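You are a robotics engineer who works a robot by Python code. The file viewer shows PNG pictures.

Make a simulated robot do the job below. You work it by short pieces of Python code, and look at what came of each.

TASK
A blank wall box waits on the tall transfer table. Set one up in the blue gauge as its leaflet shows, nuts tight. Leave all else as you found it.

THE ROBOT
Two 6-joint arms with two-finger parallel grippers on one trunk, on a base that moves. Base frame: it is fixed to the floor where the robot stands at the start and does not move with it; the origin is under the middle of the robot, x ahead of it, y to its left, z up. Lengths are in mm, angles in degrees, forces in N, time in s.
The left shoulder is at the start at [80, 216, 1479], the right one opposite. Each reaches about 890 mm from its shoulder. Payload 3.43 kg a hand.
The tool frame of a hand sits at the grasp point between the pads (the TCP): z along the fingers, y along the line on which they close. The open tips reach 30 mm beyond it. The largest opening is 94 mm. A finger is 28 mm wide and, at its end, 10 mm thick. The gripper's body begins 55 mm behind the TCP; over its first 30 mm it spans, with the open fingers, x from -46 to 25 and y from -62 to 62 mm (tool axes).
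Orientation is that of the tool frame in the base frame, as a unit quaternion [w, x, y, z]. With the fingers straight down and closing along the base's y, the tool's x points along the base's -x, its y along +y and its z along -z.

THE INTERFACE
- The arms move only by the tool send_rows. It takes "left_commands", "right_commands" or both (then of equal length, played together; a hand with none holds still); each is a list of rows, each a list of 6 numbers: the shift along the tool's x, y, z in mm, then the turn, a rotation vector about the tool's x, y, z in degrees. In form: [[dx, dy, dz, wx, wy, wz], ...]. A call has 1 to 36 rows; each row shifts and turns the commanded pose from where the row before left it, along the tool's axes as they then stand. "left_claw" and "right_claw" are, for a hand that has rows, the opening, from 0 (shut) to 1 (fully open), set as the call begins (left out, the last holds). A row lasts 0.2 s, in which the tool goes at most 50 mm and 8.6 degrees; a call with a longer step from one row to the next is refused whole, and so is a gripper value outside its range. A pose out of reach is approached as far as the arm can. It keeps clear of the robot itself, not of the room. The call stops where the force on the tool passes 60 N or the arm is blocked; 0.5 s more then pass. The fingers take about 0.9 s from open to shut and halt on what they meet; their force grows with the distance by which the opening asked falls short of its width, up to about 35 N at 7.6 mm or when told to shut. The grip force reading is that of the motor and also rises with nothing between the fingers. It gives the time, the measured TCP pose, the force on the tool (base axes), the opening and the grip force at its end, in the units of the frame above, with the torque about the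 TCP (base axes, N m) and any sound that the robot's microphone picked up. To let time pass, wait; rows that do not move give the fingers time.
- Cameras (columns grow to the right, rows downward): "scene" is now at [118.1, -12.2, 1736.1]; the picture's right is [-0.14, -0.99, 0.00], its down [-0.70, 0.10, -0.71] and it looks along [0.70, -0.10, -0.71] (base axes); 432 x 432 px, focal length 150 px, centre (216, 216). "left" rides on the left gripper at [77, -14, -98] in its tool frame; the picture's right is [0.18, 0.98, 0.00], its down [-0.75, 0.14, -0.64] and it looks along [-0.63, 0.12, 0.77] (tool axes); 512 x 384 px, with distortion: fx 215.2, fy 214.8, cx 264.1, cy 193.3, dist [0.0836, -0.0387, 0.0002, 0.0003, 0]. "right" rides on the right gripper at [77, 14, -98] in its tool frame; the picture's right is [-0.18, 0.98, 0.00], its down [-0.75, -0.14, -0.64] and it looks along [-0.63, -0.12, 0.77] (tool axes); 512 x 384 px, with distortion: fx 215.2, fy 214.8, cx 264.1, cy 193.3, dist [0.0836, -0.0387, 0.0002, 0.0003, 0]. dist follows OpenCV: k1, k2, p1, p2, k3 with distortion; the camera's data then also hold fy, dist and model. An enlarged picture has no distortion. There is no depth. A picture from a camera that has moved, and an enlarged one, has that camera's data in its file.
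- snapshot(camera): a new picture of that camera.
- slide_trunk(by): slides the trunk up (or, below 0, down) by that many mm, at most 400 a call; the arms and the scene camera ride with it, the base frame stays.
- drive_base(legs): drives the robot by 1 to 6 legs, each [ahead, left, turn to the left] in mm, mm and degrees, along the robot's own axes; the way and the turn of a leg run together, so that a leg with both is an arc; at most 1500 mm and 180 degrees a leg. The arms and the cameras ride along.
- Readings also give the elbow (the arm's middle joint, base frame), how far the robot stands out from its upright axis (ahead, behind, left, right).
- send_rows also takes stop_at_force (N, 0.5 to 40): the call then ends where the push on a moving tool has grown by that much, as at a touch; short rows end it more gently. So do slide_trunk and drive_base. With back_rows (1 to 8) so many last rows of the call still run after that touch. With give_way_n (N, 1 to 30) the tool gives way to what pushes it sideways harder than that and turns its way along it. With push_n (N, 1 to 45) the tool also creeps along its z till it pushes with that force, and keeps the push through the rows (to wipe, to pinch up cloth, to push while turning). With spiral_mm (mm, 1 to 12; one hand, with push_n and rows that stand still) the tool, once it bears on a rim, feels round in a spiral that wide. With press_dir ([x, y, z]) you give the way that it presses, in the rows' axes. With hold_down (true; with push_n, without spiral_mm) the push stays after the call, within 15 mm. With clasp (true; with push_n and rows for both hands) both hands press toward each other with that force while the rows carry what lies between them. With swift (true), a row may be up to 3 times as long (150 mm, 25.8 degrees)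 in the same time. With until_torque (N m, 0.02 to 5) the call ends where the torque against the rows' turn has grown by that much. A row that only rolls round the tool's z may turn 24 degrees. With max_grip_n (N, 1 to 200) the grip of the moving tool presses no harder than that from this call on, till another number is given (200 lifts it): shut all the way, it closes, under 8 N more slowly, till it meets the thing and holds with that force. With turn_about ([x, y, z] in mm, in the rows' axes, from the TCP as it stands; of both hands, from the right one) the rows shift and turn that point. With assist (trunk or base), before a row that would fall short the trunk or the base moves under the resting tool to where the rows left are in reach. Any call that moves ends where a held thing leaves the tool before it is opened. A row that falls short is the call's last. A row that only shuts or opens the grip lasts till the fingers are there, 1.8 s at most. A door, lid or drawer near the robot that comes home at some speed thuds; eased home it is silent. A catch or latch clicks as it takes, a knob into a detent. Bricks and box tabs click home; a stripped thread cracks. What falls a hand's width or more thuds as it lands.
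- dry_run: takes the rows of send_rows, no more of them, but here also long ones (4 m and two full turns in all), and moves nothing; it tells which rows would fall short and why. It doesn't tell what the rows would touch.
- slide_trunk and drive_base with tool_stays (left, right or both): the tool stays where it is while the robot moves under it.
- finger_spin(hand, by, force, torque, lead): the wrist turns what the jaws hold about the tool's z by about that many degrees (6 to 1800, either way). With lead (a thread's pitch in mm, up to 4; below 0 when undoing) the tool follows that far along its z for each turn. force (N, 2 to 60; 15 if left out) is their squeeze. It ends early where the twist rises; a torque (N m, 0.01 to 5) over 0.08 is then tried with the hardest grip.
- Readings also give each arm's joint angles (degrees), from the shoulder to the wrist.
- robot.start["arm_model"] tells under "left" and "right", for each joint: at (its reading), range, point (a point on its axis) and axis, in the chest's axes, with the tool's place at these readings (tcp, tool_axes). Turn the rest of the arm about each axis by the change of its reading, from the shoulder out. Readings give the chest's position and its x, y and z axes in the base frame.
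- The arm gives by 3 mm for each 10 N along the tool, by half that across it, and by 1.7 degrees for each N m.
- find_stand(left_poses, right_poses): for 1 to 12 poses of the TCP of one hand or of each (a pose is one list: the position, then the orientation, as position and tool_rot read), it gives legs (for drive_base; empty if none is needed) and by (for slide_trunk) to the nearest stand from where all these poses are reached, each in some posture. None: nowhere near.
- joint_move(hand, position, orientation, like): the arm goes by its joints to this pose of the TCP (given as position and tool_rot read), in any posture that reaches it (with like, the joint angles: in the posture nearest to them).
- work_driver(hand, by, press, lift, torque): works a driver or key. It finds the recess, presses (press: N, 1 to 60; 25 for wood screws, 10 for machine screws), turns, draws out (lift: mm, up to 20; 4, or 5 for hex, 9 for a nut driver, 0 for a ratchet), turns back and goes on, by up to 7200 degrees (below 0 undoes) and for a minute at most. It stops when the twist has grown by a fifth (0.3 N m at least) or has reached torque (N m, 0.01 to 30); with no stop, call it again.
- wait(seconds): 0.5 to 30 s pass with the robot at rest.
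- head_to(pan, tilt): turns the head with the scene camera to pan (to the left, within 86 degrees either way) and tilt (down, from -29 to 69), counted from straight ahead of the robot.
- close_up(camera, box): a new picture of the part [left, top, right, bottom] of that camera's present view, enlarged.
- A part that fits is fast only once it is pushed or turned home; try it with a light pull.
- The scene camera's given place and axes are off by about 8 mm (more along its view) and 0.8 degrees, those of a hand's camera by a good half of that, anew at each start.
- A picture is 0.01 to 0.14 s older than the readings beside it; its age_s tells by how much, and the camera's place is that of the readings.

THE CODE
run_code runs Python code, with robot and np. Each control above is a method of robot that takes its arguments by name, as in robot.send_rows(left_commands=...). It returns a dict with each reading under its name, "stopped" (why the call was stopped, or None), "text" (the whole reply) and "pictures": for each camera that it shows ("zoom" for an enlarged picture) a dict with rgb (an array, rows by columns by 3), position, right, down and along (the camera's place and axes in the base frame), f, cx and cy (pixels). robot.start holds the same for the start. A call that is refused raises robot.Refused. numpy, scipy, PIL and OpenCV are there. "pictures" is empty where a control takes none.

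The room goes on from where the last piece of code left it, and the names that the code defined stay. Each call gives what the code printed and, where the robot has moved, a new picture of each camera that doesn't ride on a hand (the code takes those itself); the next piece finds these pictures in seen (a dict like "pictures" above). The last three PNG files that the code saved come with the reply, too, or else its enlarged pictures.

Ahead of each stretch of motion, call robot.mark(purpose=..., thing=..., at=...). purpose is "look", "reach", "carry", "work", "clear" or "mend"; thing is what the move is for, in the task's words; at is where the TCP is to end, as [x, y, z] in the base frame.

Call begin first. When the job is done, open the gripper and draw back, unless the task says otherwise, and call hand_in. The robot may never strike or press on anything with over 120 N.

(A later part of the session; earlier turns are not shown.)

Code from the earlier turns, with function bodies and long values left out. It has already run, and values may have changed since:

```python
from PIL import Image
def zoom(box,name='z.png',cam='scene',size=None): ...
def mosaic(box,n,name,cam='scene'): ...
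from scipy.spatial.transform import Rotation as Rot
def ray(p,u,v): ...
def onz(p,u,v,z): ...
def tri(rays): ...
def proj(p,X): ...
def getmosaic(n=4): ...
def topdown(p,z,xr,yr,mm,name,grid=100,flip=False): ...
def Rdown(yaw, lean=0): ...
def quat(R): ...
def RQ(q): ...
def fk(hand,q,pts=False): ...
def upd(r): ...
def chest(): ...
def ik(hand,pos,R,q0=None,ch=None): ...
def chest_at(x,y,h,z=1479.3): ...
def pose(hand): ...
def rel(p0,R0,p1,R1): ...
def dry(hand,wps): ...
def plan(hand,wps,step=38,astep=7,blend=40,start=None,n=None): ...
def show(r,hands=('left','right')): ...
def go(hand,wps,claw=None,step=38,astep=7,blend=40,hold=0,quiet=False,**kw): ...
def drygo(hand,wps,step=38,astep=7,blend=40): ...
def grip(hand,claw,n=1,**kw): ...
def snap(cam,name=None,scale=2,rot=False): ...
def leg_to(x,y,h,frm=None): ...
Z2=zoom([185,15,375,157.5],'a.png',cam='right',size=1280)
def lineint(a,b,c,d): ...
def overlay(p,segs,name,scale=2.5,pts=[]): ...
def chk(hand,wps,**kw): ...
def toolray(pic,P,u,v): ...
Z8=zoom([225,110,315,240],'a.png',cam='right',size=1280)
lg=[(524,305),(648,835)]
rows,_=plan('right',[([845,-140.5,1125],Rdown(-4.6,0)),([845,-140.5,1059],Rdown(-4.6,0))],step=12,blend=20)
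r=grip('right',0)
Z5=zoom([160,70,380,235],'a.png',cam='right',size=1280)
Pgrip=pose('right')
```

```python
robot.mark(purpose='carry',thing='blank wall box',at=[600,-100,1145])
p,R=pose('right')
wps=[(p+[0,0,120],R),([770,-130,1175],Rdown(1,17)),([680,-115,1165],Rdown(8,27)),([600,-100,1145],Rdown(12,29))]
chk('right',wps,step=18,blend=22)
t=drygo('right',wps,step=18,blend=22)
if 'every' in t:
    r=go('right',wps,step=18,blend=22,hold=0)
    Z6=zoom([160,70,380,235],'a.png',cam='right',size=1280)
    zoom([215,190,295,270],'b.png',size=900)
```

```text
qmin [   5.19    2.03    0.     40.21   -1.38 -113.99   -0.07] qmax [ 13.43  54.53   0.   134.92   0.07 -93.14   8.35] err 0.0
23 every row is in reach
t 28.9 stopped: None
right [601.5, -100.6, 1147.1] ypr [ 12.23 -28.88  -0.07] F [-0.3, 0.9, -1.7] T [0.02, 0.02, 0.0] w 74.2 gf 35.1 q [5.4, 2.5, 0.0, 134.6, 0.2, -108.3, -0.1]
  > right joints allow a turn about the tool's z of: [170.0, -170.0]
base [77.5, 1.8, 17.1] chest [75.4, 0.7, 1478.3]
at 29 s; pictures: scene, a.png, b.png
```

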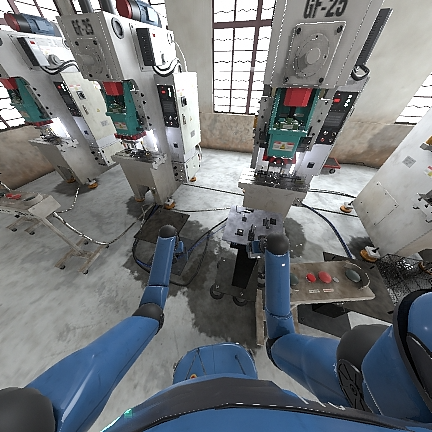

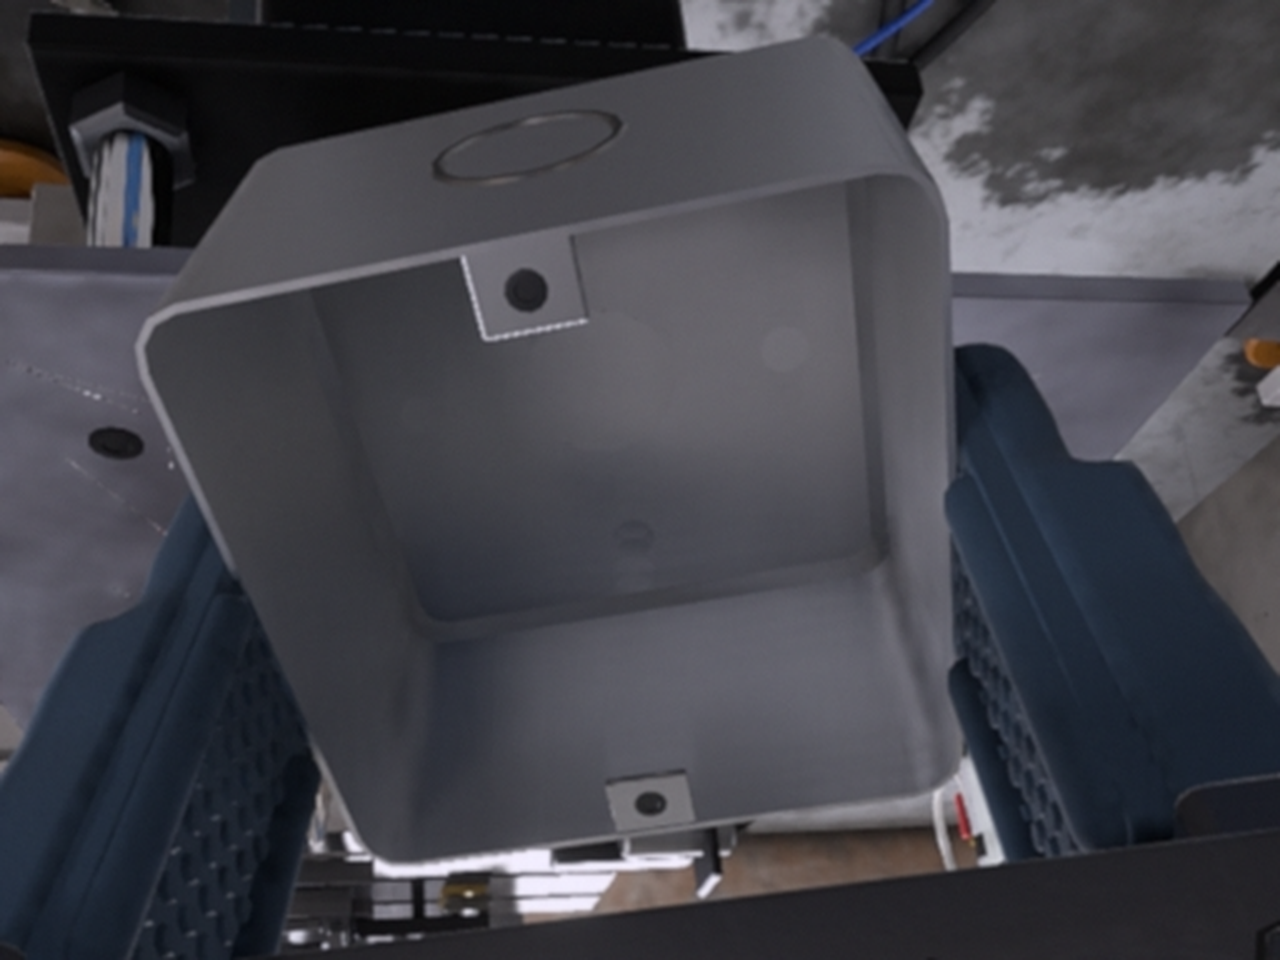

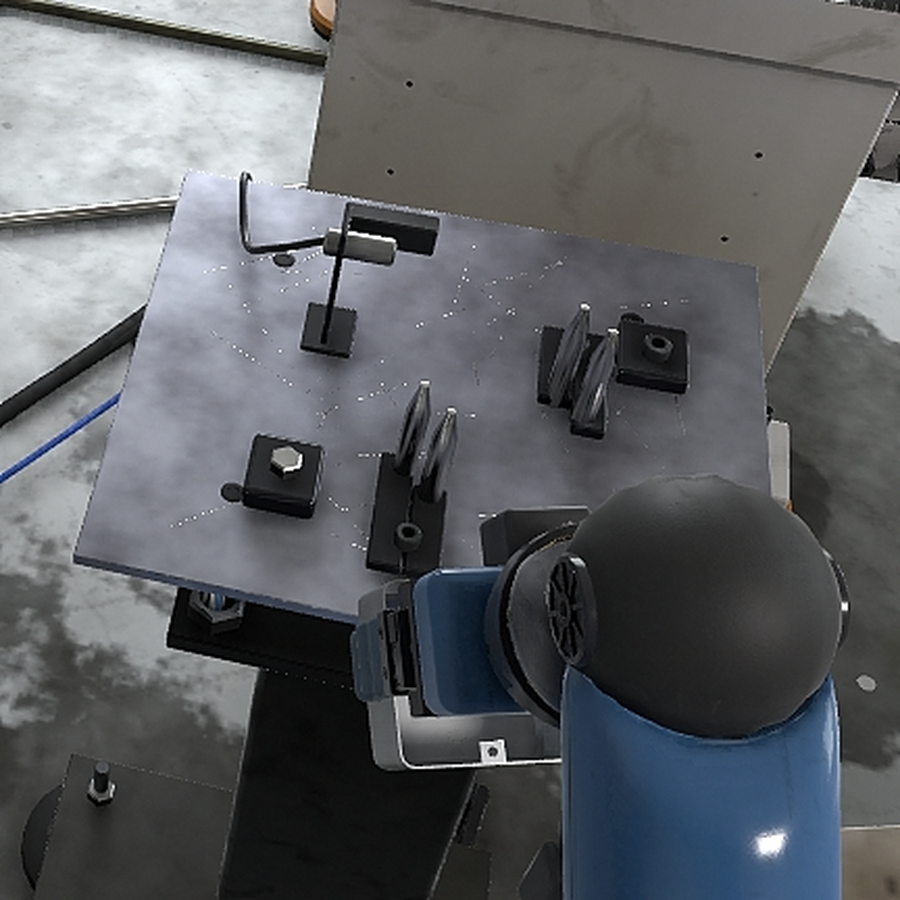

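```python
robot.mark(purpose='carry',thing='blank wall box',at=[120,560,1147])
lg=leg_to(-40,40,100);print(lg)
r=upd(robot.drive_base(legs=[lg]));show(r)
r=upd(robot.head_to(pan=45,tilt=30))
M1=getmosaic(3);Image.fromarray(M1['rgb']).save('m.png')
```

```text
[-31.38472363410119, 131.32920535115753, 82.89999999999998]
t 32.8 stopped: None
left [-297.6, 564.1, 1000.0] ypr [101.45  -0.07  -0.09] F [0.6, 0.2, 0.1] T [0.01, 0.05, 0.03] w 93.9 gf 0.1 q [-8.3, 23.1, 0.0, 81.7, 0.0, -104.8, 8.3]
right [110.9, 550.8, 1146.3] ypr [ 96.33 -28.79   0.13] F [-0.5, -1.1, -0.5] T [-0.02, -0.04, -0.01] w 74.2 gf 34.6 q [5.4, 2.5, 0.0, 134.6, 0.2, -108.3, -0.1]
base [-39.1, 37.3, 101.2] chest [-42.1, 36.4, 1478.6]
at 34 s; pictures: scene, m.png
```

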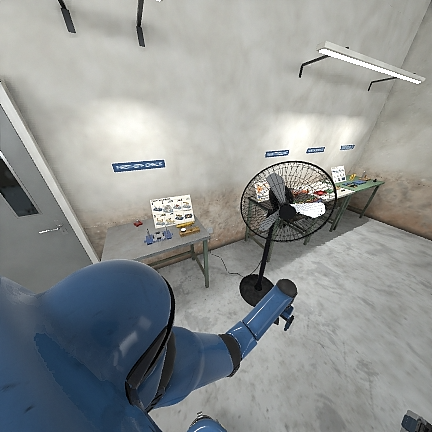

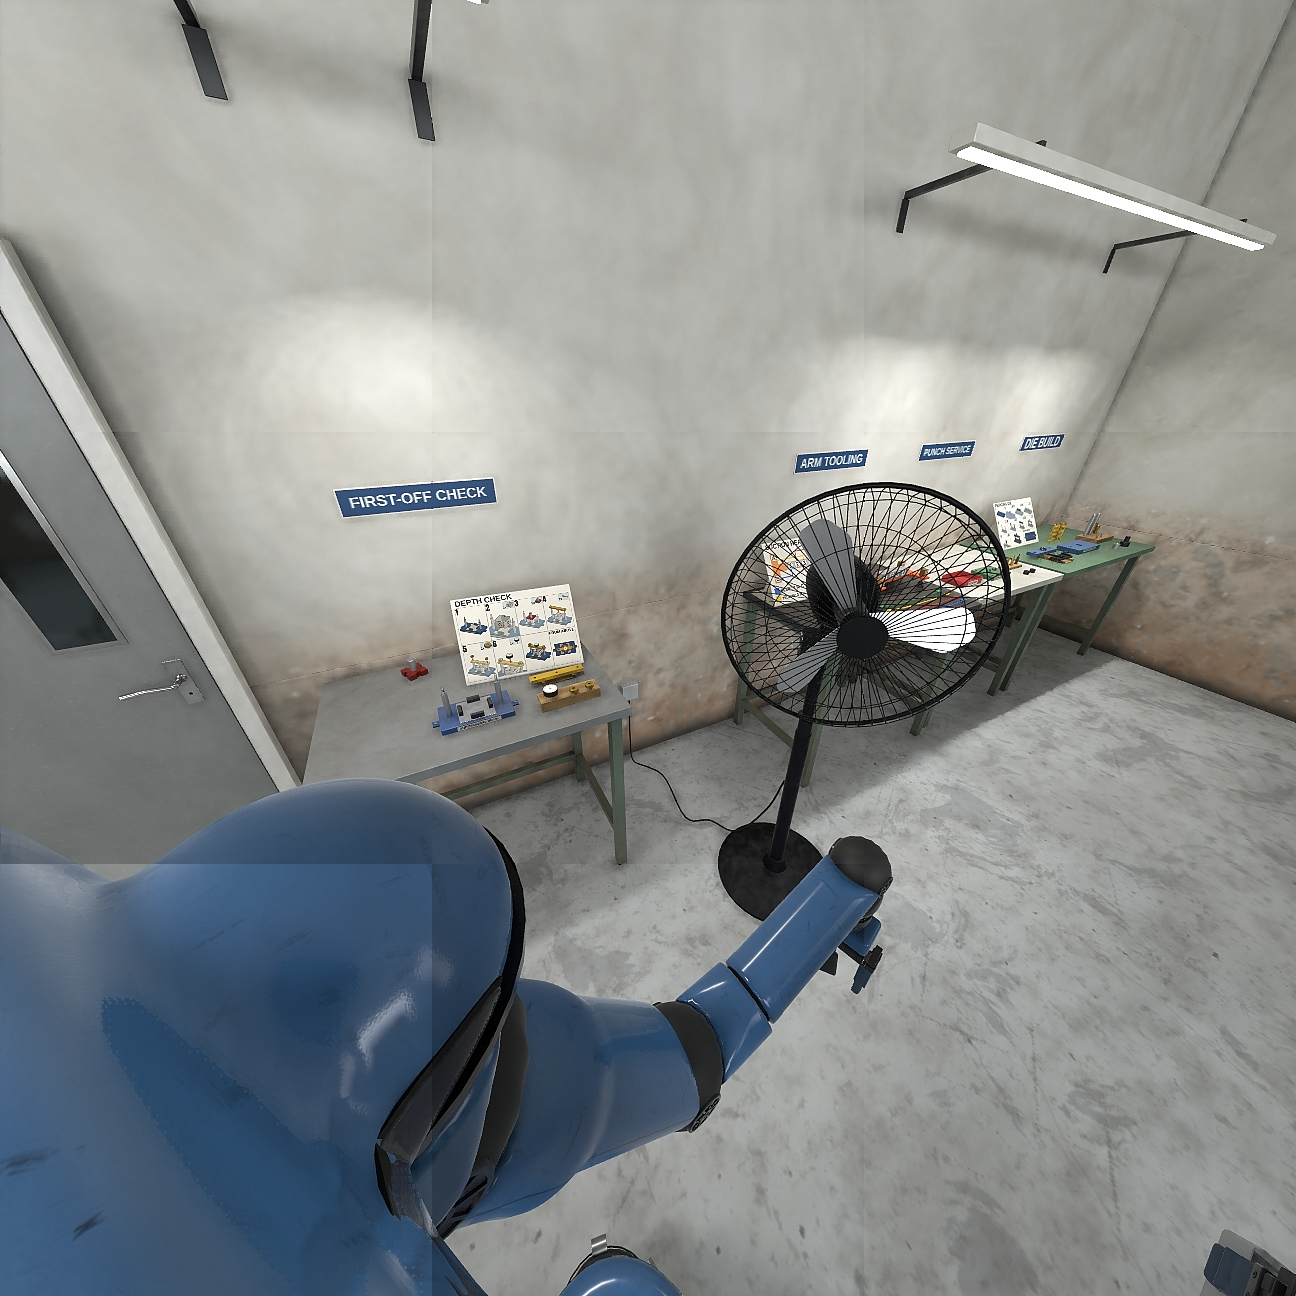

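```python
G1=zoom([128,180,214,266],'a.png',size=1296)
G2=zoom([148,188,196,236],'b.png',size=1296)
print('leg',onz(M1,621,862,0),onz(M1,580,779,0))
b=onz(M1,621,860,0);o,d=ray(M1,617,707);tt=np.linalg.norm((b-o)[:2])/np.linalg.norm(d[:2]);print(o+d*tt)
for z in (750,800,850):
    print(z,[onz(M1,u,v,z) for u,v in [(630,708),(410,775),(323,685),(476,718)]])
topdown(M1,0,(-2400,200),(-600,2000),2.5,'c.png',200,flip=True)
```

```text
leg [-1205.49   692.82     0.  ] [-1730.06   755.78    -0.  ]
[-1208.25   707.58   821.7 ]
750 [array([-1259.25,   788.8 ,   750.  ]), array([-1346.  ,    66.02,   750.  ]), array([-2048.01,  -136.92,   750.  ]), array([-1510.4 ,   306.29,   750.  ])]
800 [array([-1203.45,   755.75,   800.  ]), array([-1285.91,    68.73,   800.  ]), array([-1953.19,  -124.18,   800.  ]), array([-1442.18,   297.12,   800.  ])]
850 [array([-1147.65,   722.71,   850.  ]), array([-1225.82,    71.43,   850.  ]), array([-1858.38,  -111.43,   850.  ]), array([-1373.96,   287.94,   850.  ])]
at 34 s; pictures: a.png, b.png, c.png
```

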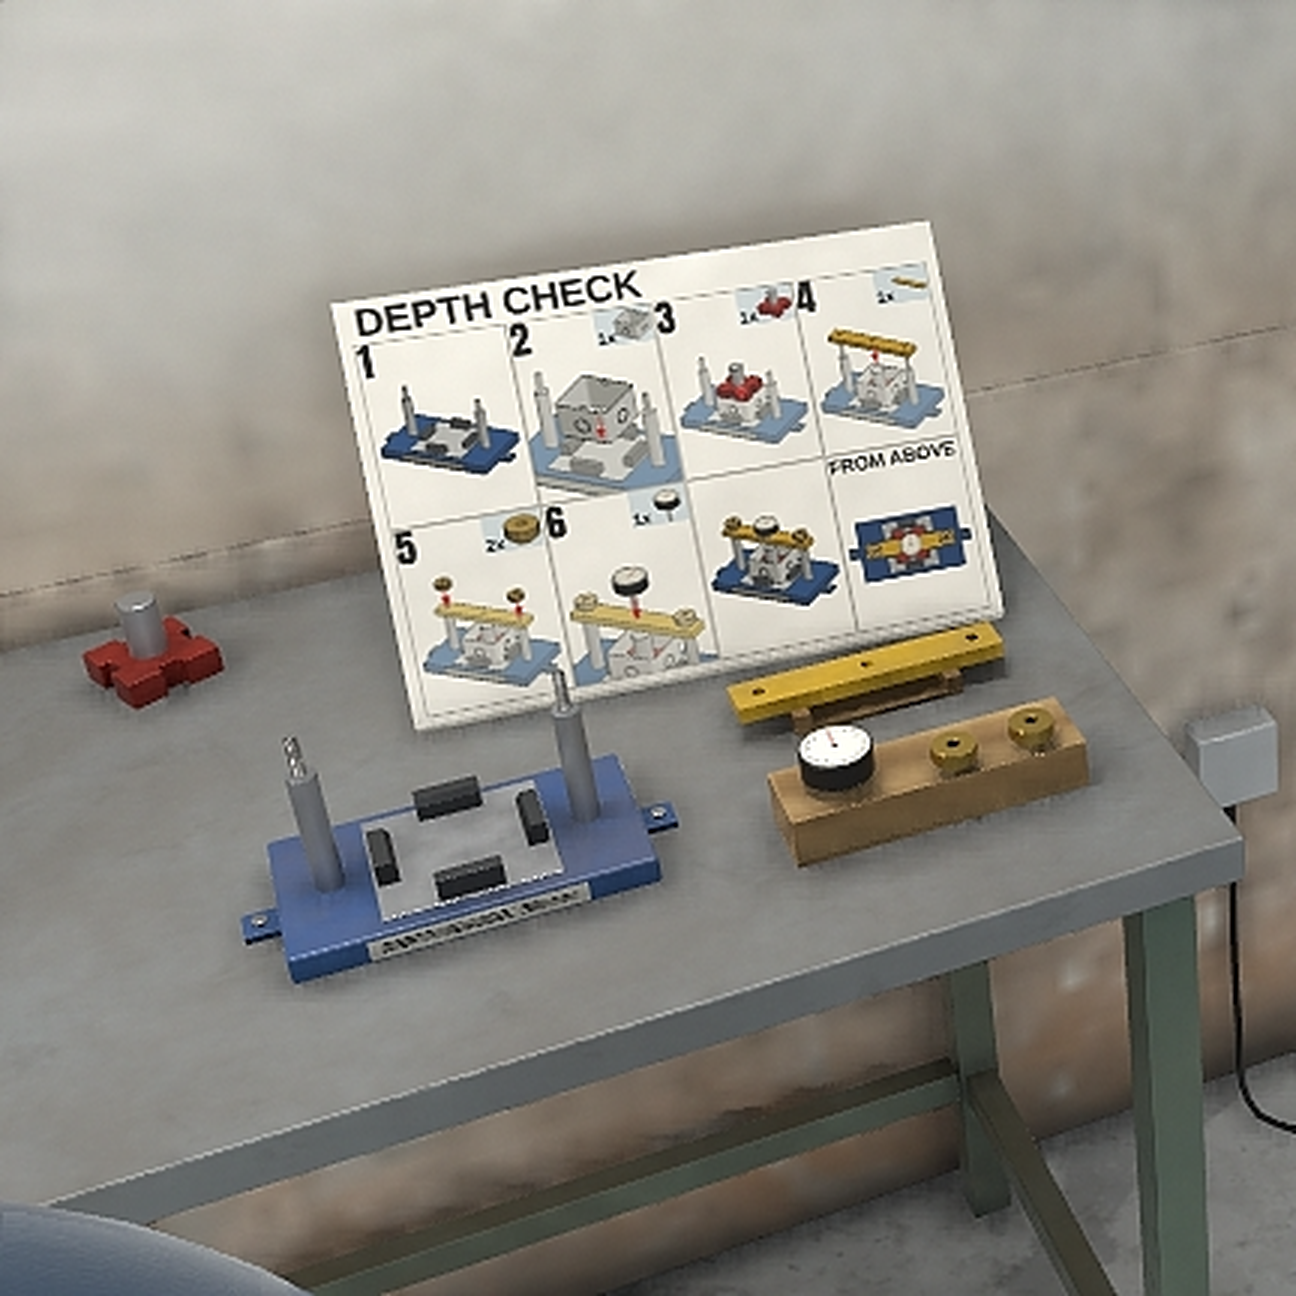

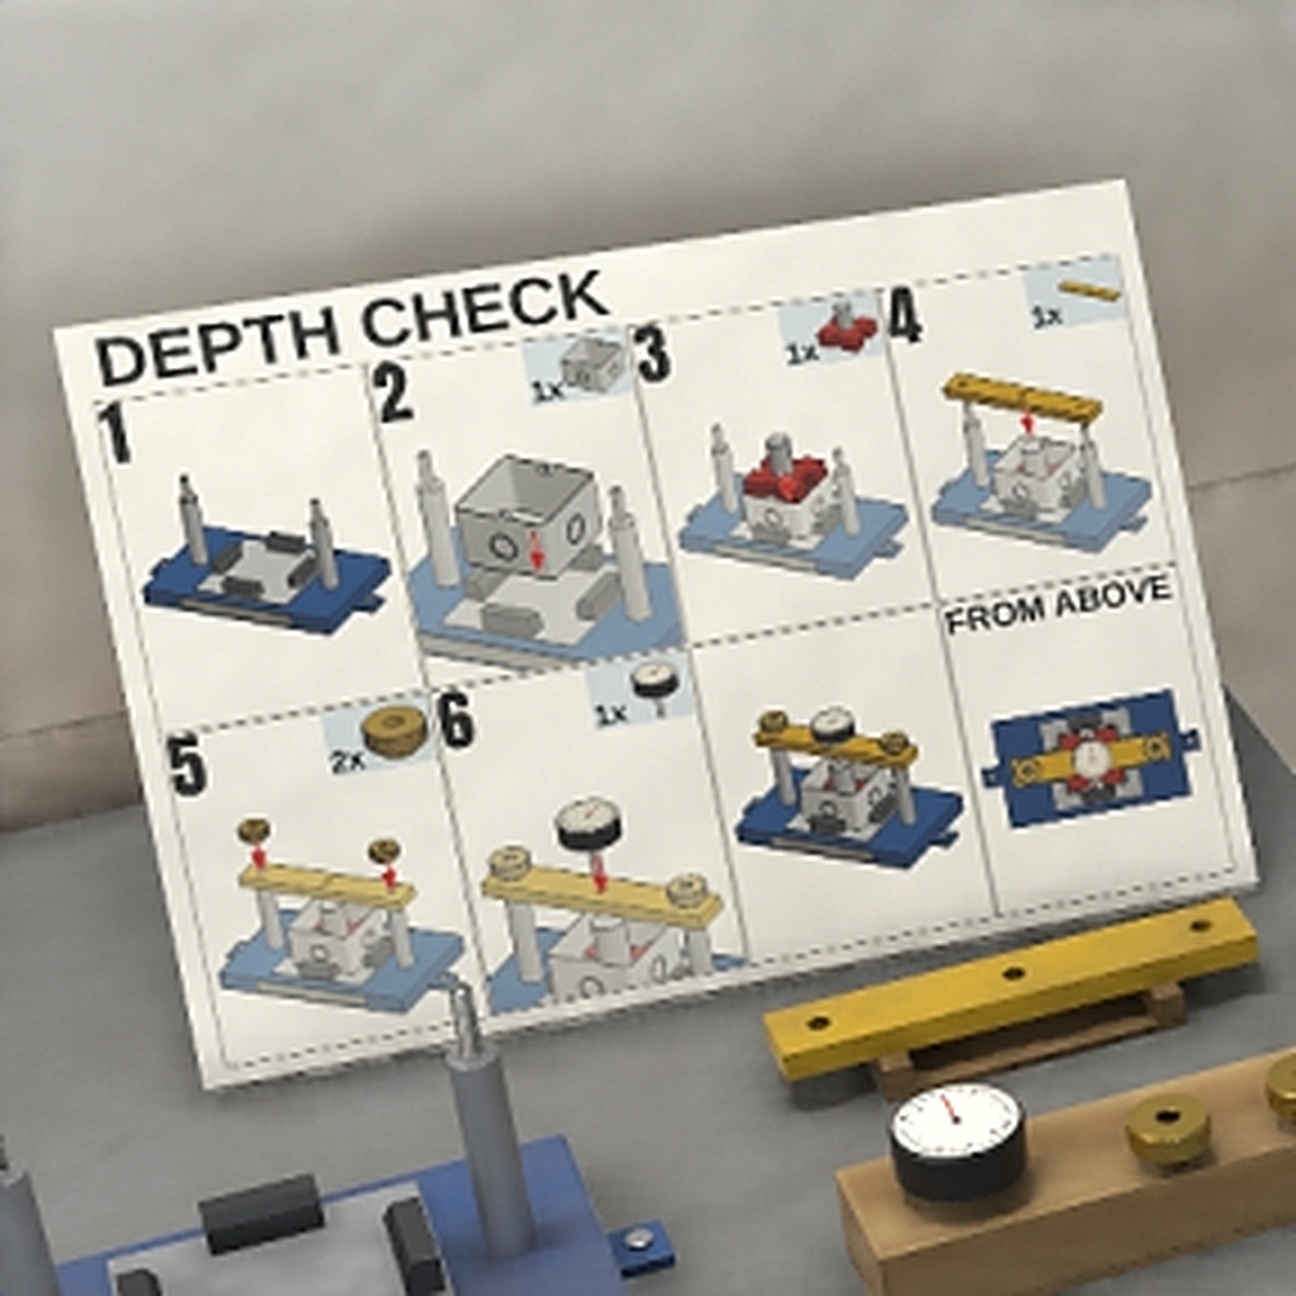

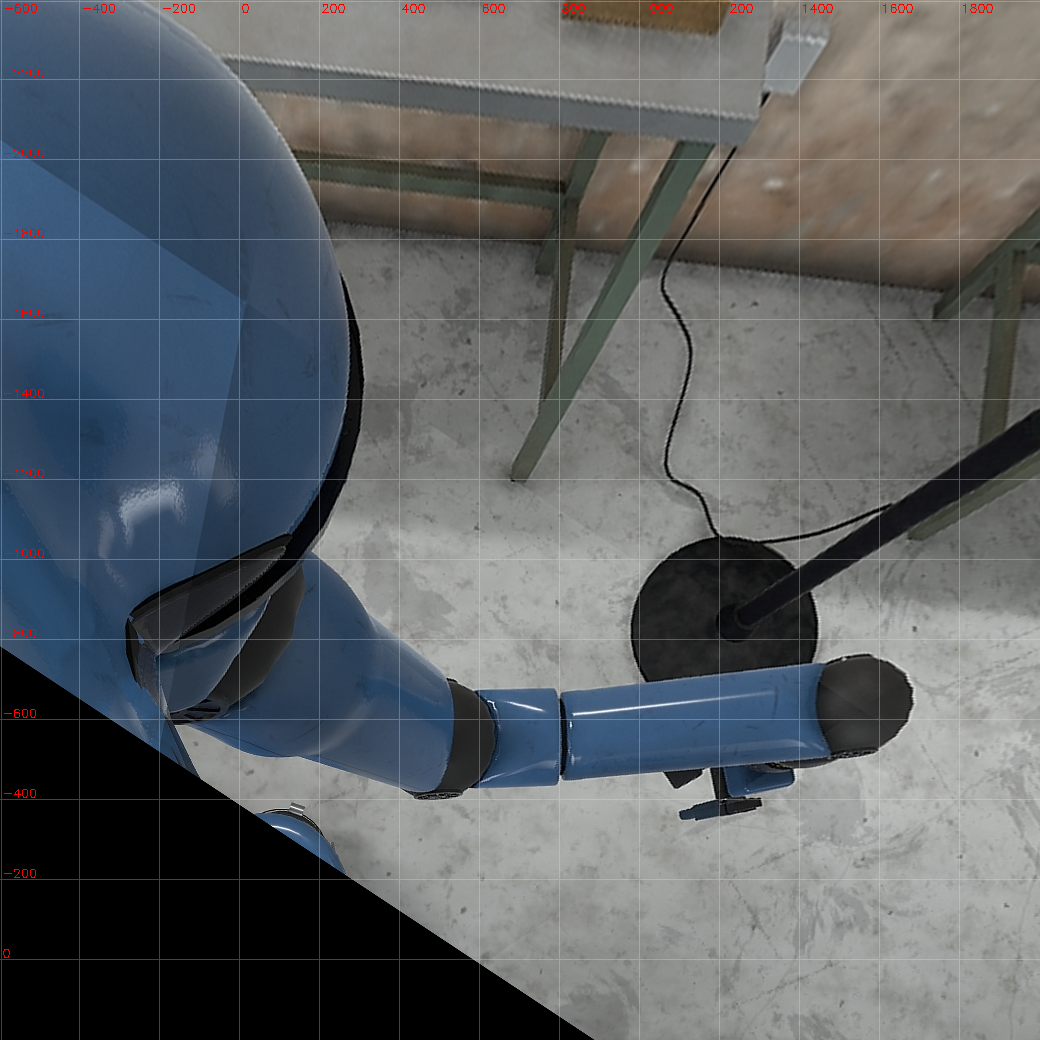

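```python
zB=820
pts={'gauge':(460,850,25),'red':(150,660,20),'bridge':(866,664,32),'dial':(835,745,60),'nut1':(953,744,55),'nut2':(1031,720,55),'corner':(1241,838,0),'edge':(50,1200,0),'leafL':(417,728,0),'leafR':(1002,618,0),'postL':(328,885,22),'postR':(584,815,22)}
W={k:onz(G1,u/3,v/3,zB+h) for k,(u,v,h) in pts.items()}
e=W['corner']-W['edge'];hd=np.degrees(np.arctan2(e[1],e[0]))+90;print(hd)
Rb=Rot.from_euler('z',hd,degrees=True)
for k,v in W.items(): print(k,v,Rb.inv().apply(v-W['gauge']))
o,d=ray(G1,291/3,738/3);tt=np.linalg.norm((W['postL']-o)[:2])/np.linalg.norm(d[:2]);print(o+d*tt)
```

```text
173.1692947711445
gauge [-1427.47   300.23   845.  ] [0. 0. 0.]
red [-1794.21   172.03   840.  ] [348.89 170.9   -5.  ]
bridge [-1477.01   607.52   852.  ] [  85.74 -299.22    7.  ]
dial [-1354.6    534.88   880.  ] [ -44.44 -241.65   35.  ]
nut1 [-1318.57   604.19   875.  ] [ -71.97 -314.75   30.  ]
nut2 [-1314.98   661.19   875.  ] [ -68.76 -371.79   30.  ]
corner [-1184.5    748.88   820.  ] [-187.89 -474.37  -25.  ]
edge [-1270.58    30.2    820.  ] [-187.89  249.45  -25.  ]
leafL [-1625.52   318.65   820.  ] [198.84   5.26 -25.  ]
leafR [-1526.76   740.11   820.  ] [ 150.91 -424.95  -25.  ]
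postL [-1441.62   220.18   842.  ] [ 4.53 81.16 -3.  ]
postR [-1424.33   380.53   842.  ] [  6.44 -80.11  -3.  ]
[-1441.45   222.42   955.97]
at 34 s; pictures: none, as the robot has not moved
```

```python
def B(u,v,z=0): return np.r_[(G0+Rb.apply([u,v,0]))[:2],z]
def toB(p): 
    p=np.array(p,float);q=Rb.inv().apply(p-G0);return q
G0=np.array([W['gauge'][0],W['gauge'][1],0.])
t1=B(-720,-50);print(t1)
l1=leg_to(-200,80,160);l2=leg_to(t1[0],t1[1],hd,frm=(-200,80,160));print(l1,l2)
robot.mark(purpose='carry',thing='blank wall box',at=list(B(-250,-300,1147)))
r=upd(robot.drive_base(legs=[l1,l2]));show(r)
r=upd(robot.head_to(pan=0,tilt=55))
G3=zoom([150,140,310,300],'a.png',size=1296)
print(toB(np.r_[r['robot x, y, heading'][:2],0]))
```

```text
[-706.63  264.24    0.  ]
[143.25894131745326, 98.7192092154108, 58.80000000000001] [536.7324748123484, -61.80227591991281, 13.169294771144507]
t 42.6 stopped: None
left [-1289.9, 159.5, 1000.2] ypr [174.5    0.11  -0.12] F [-0.5, 0.8, 0.3] T [-0.01, 0.01, 0.0] w 93.9 gf 0.1 q [-8.3, 23.1, 0.0, 81.7, 0.0, -104.8, 8.3]
right [-1158.0, 544.0, 1146.4] ypr [169.42 -28.96   0.12] F [0.1, -0.4, -1.9] T [-0.01, -0.03, 0.02] w 74.2 gf 34.3 q [5.4, 2.5, 0.0, 134.6, 0.2, -108.3, -0.1]
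base [-708.6, 249.5, 174.5] chest [-711.2, 248.1, 1479.0]
[-719.8   -35.13    0.  ]
at 44 s; pictures: scene, a.png
```

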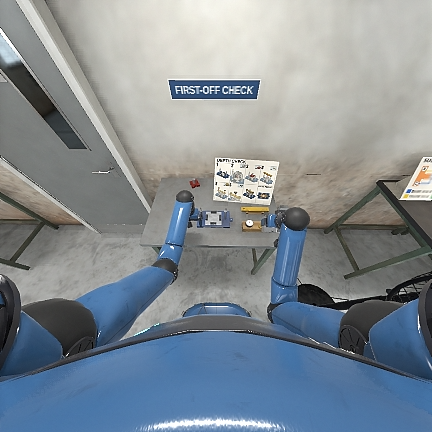

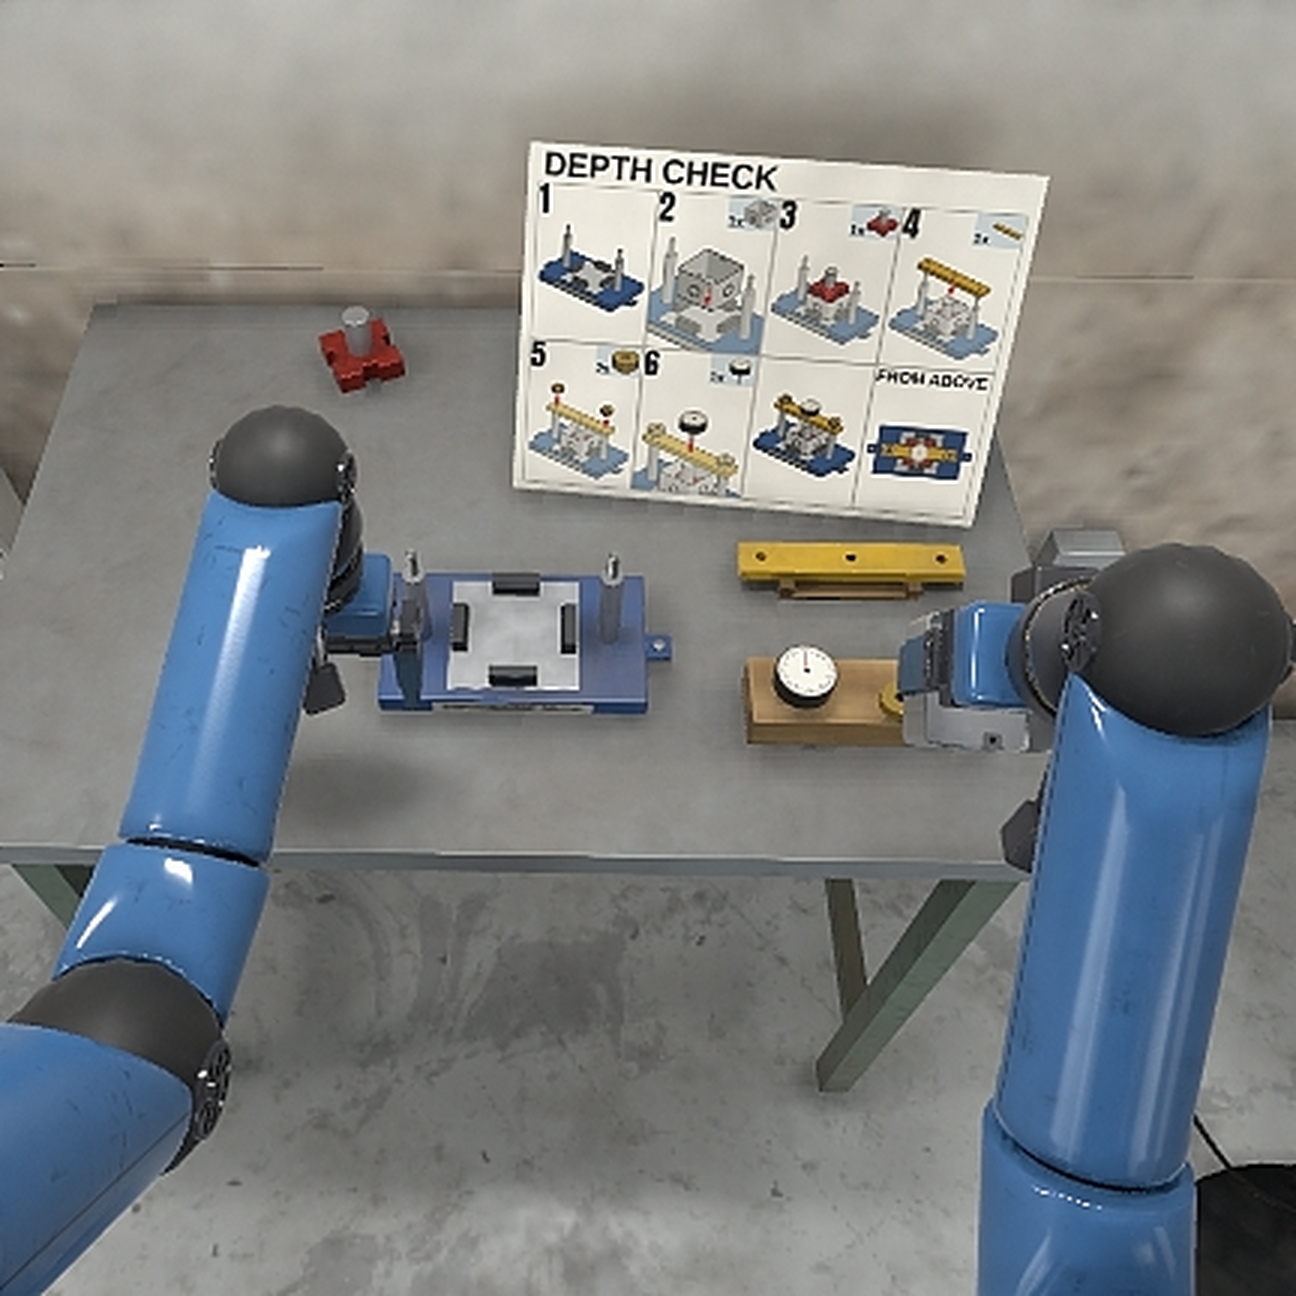

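```python
zoom([212,156,248,192],'a.png',size=1080)
zoom([245,160,281,196],'b.png',size=1080)
mosaic([212,178,278,211],(2,1),'c.png')
Image.open('c.png').resize((1728,864),Image.LANCZOS).save('c.png')
```

```text
at 44 s; pictures: a.png, b.png, c.png
```

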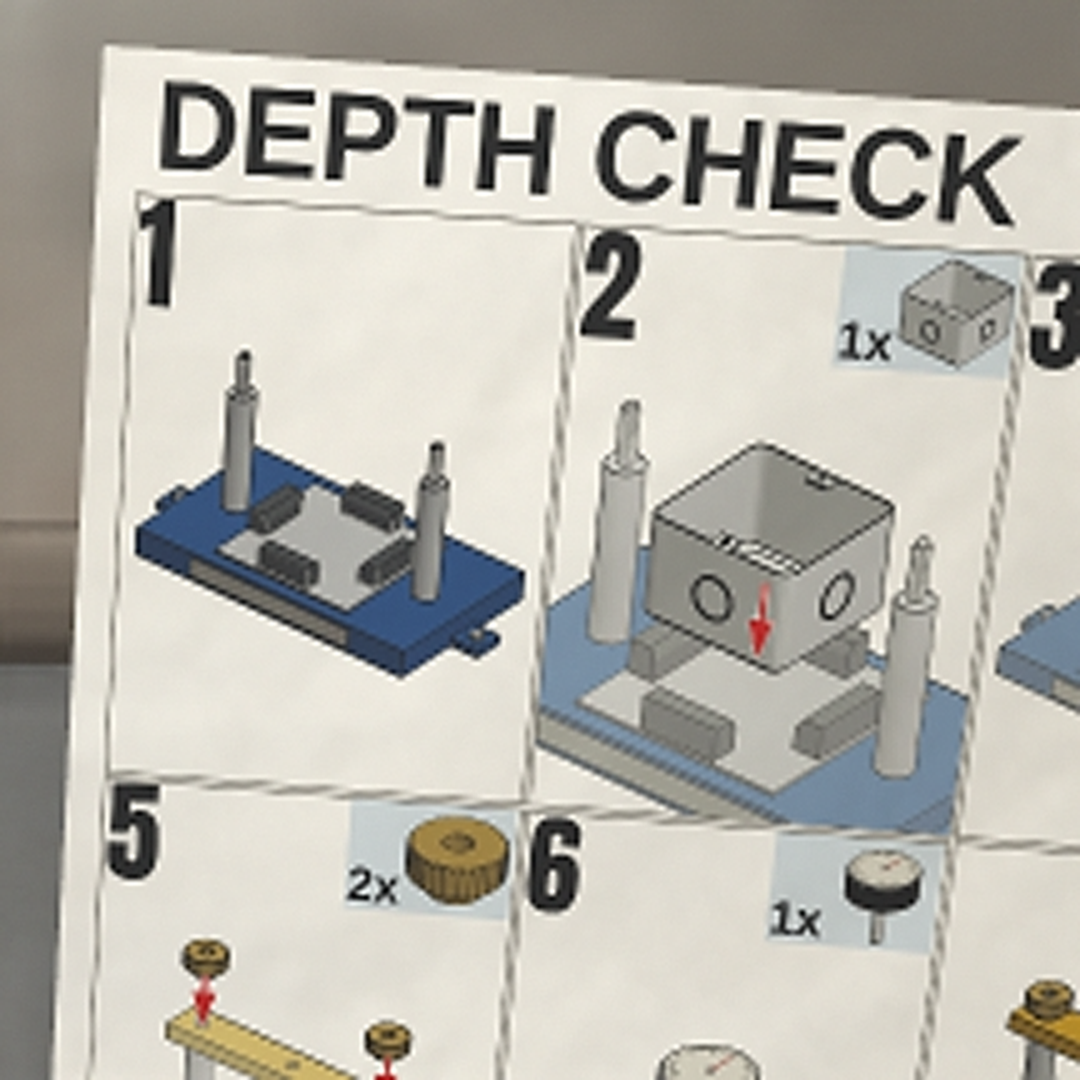

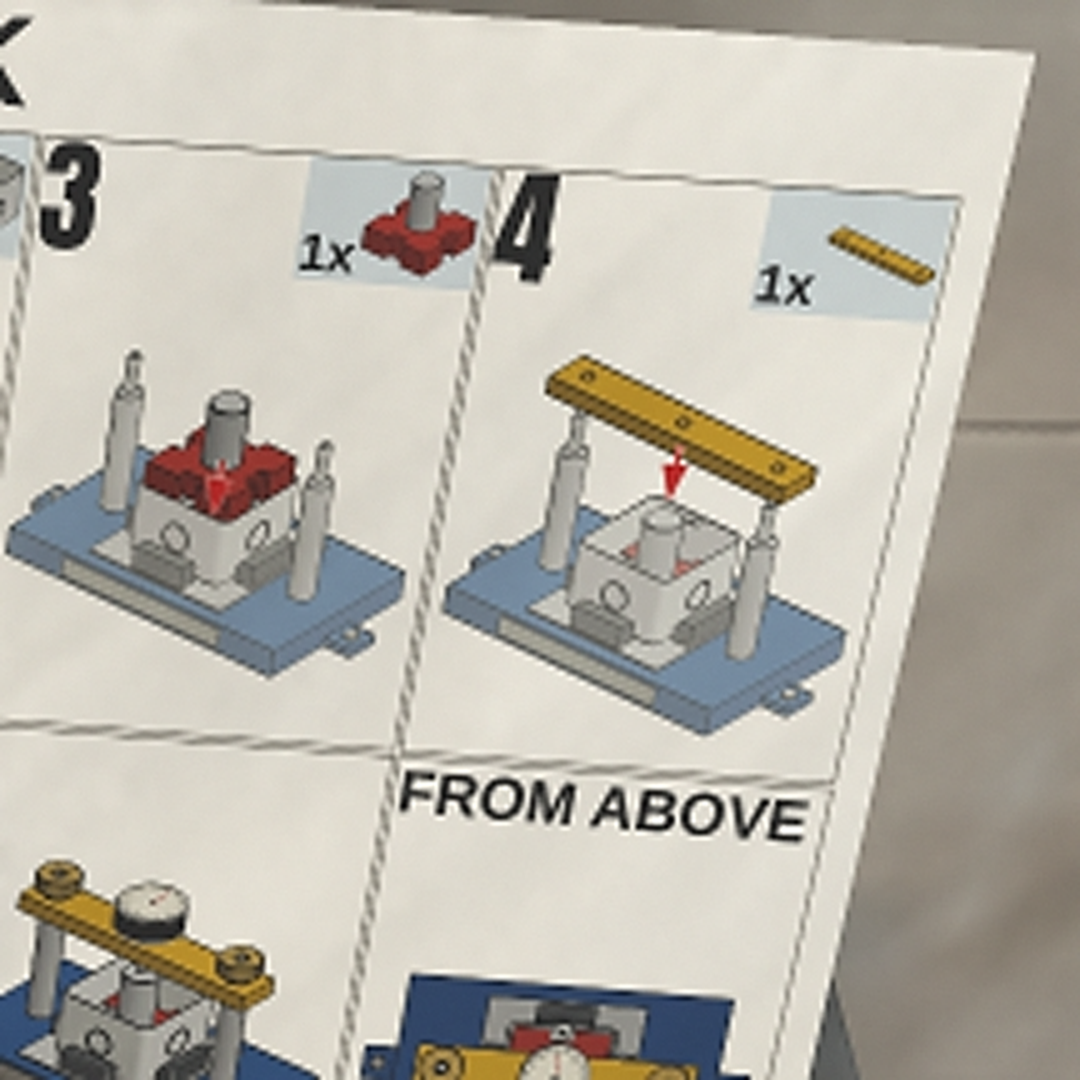

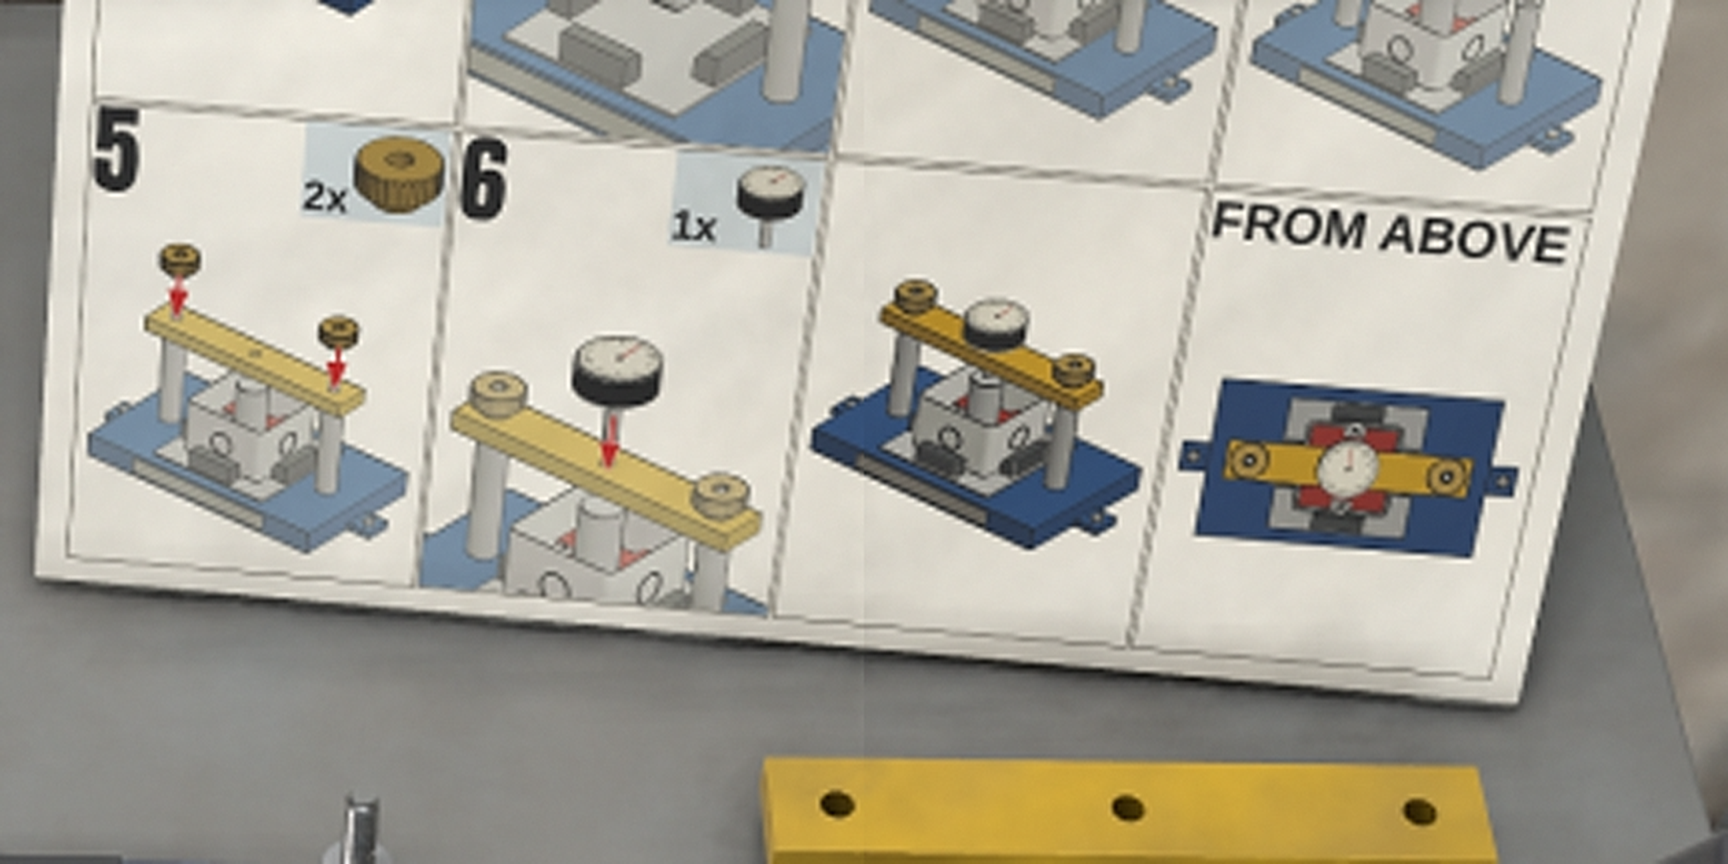

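```python
G4=zoom([194,198,236,240],'a.png',size=1080)
G5=zoom([236,198,278,240],'b.png',size=1080)
G6=zoom([177,165,213,201],'c.png',size=1080)
```

```text
at 44 s; pictures: a.png, b.png, c.png
```

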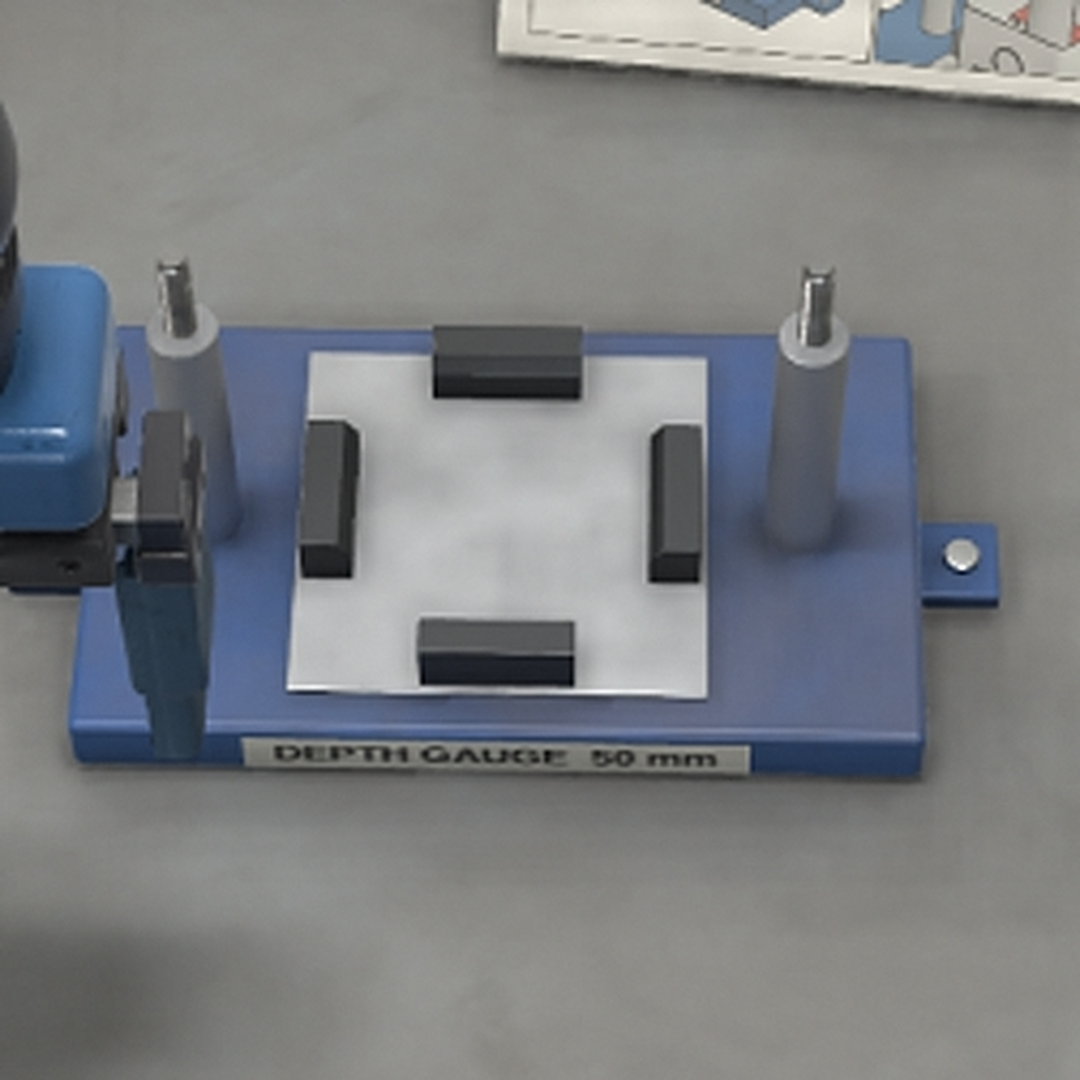

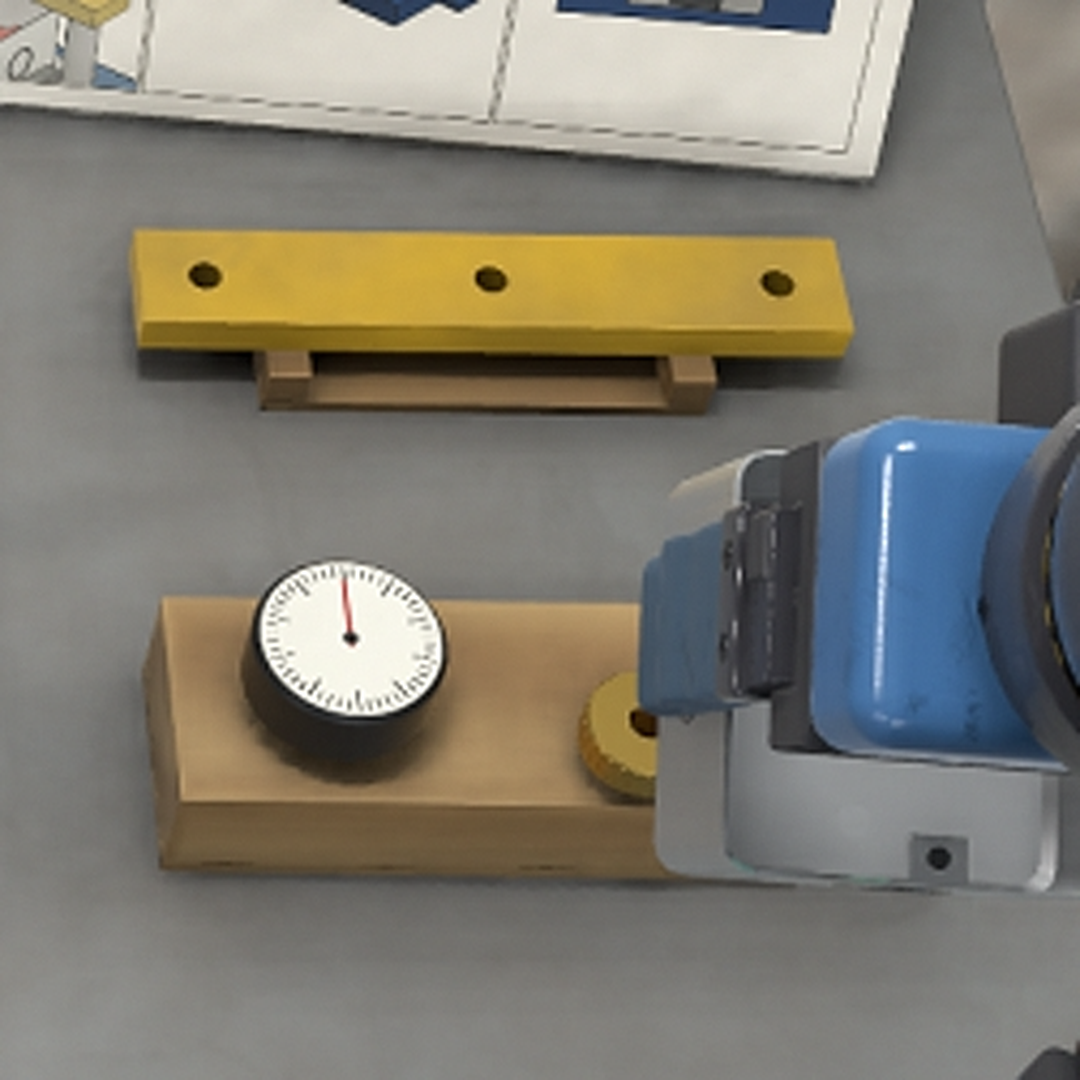

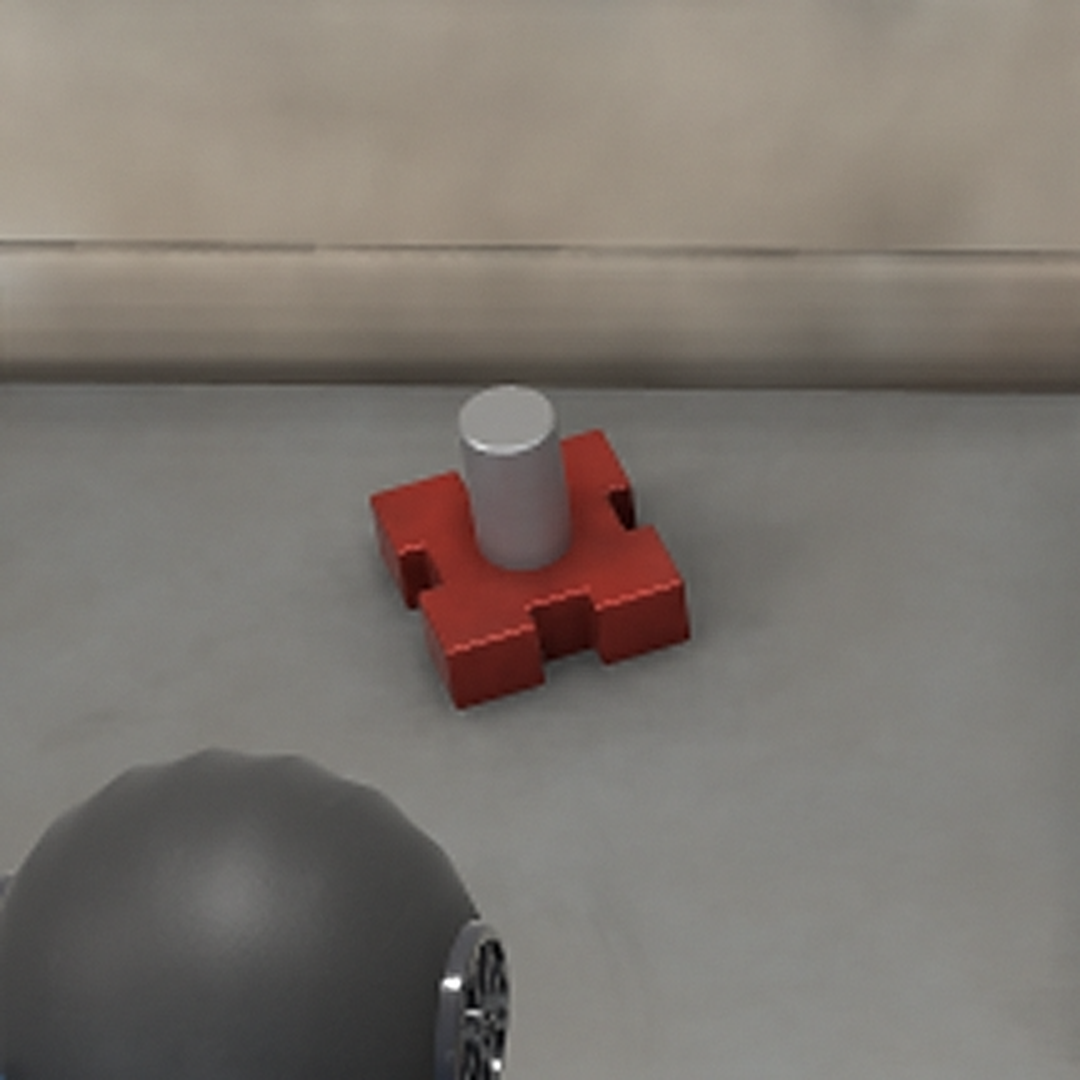

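```python
HL1=snap('left','a.png');HR1=snap('right','b.png');PL1=pose('left');PR1=pose('right')
```

```text
at 44 s; pictures: a.png, b.png
```

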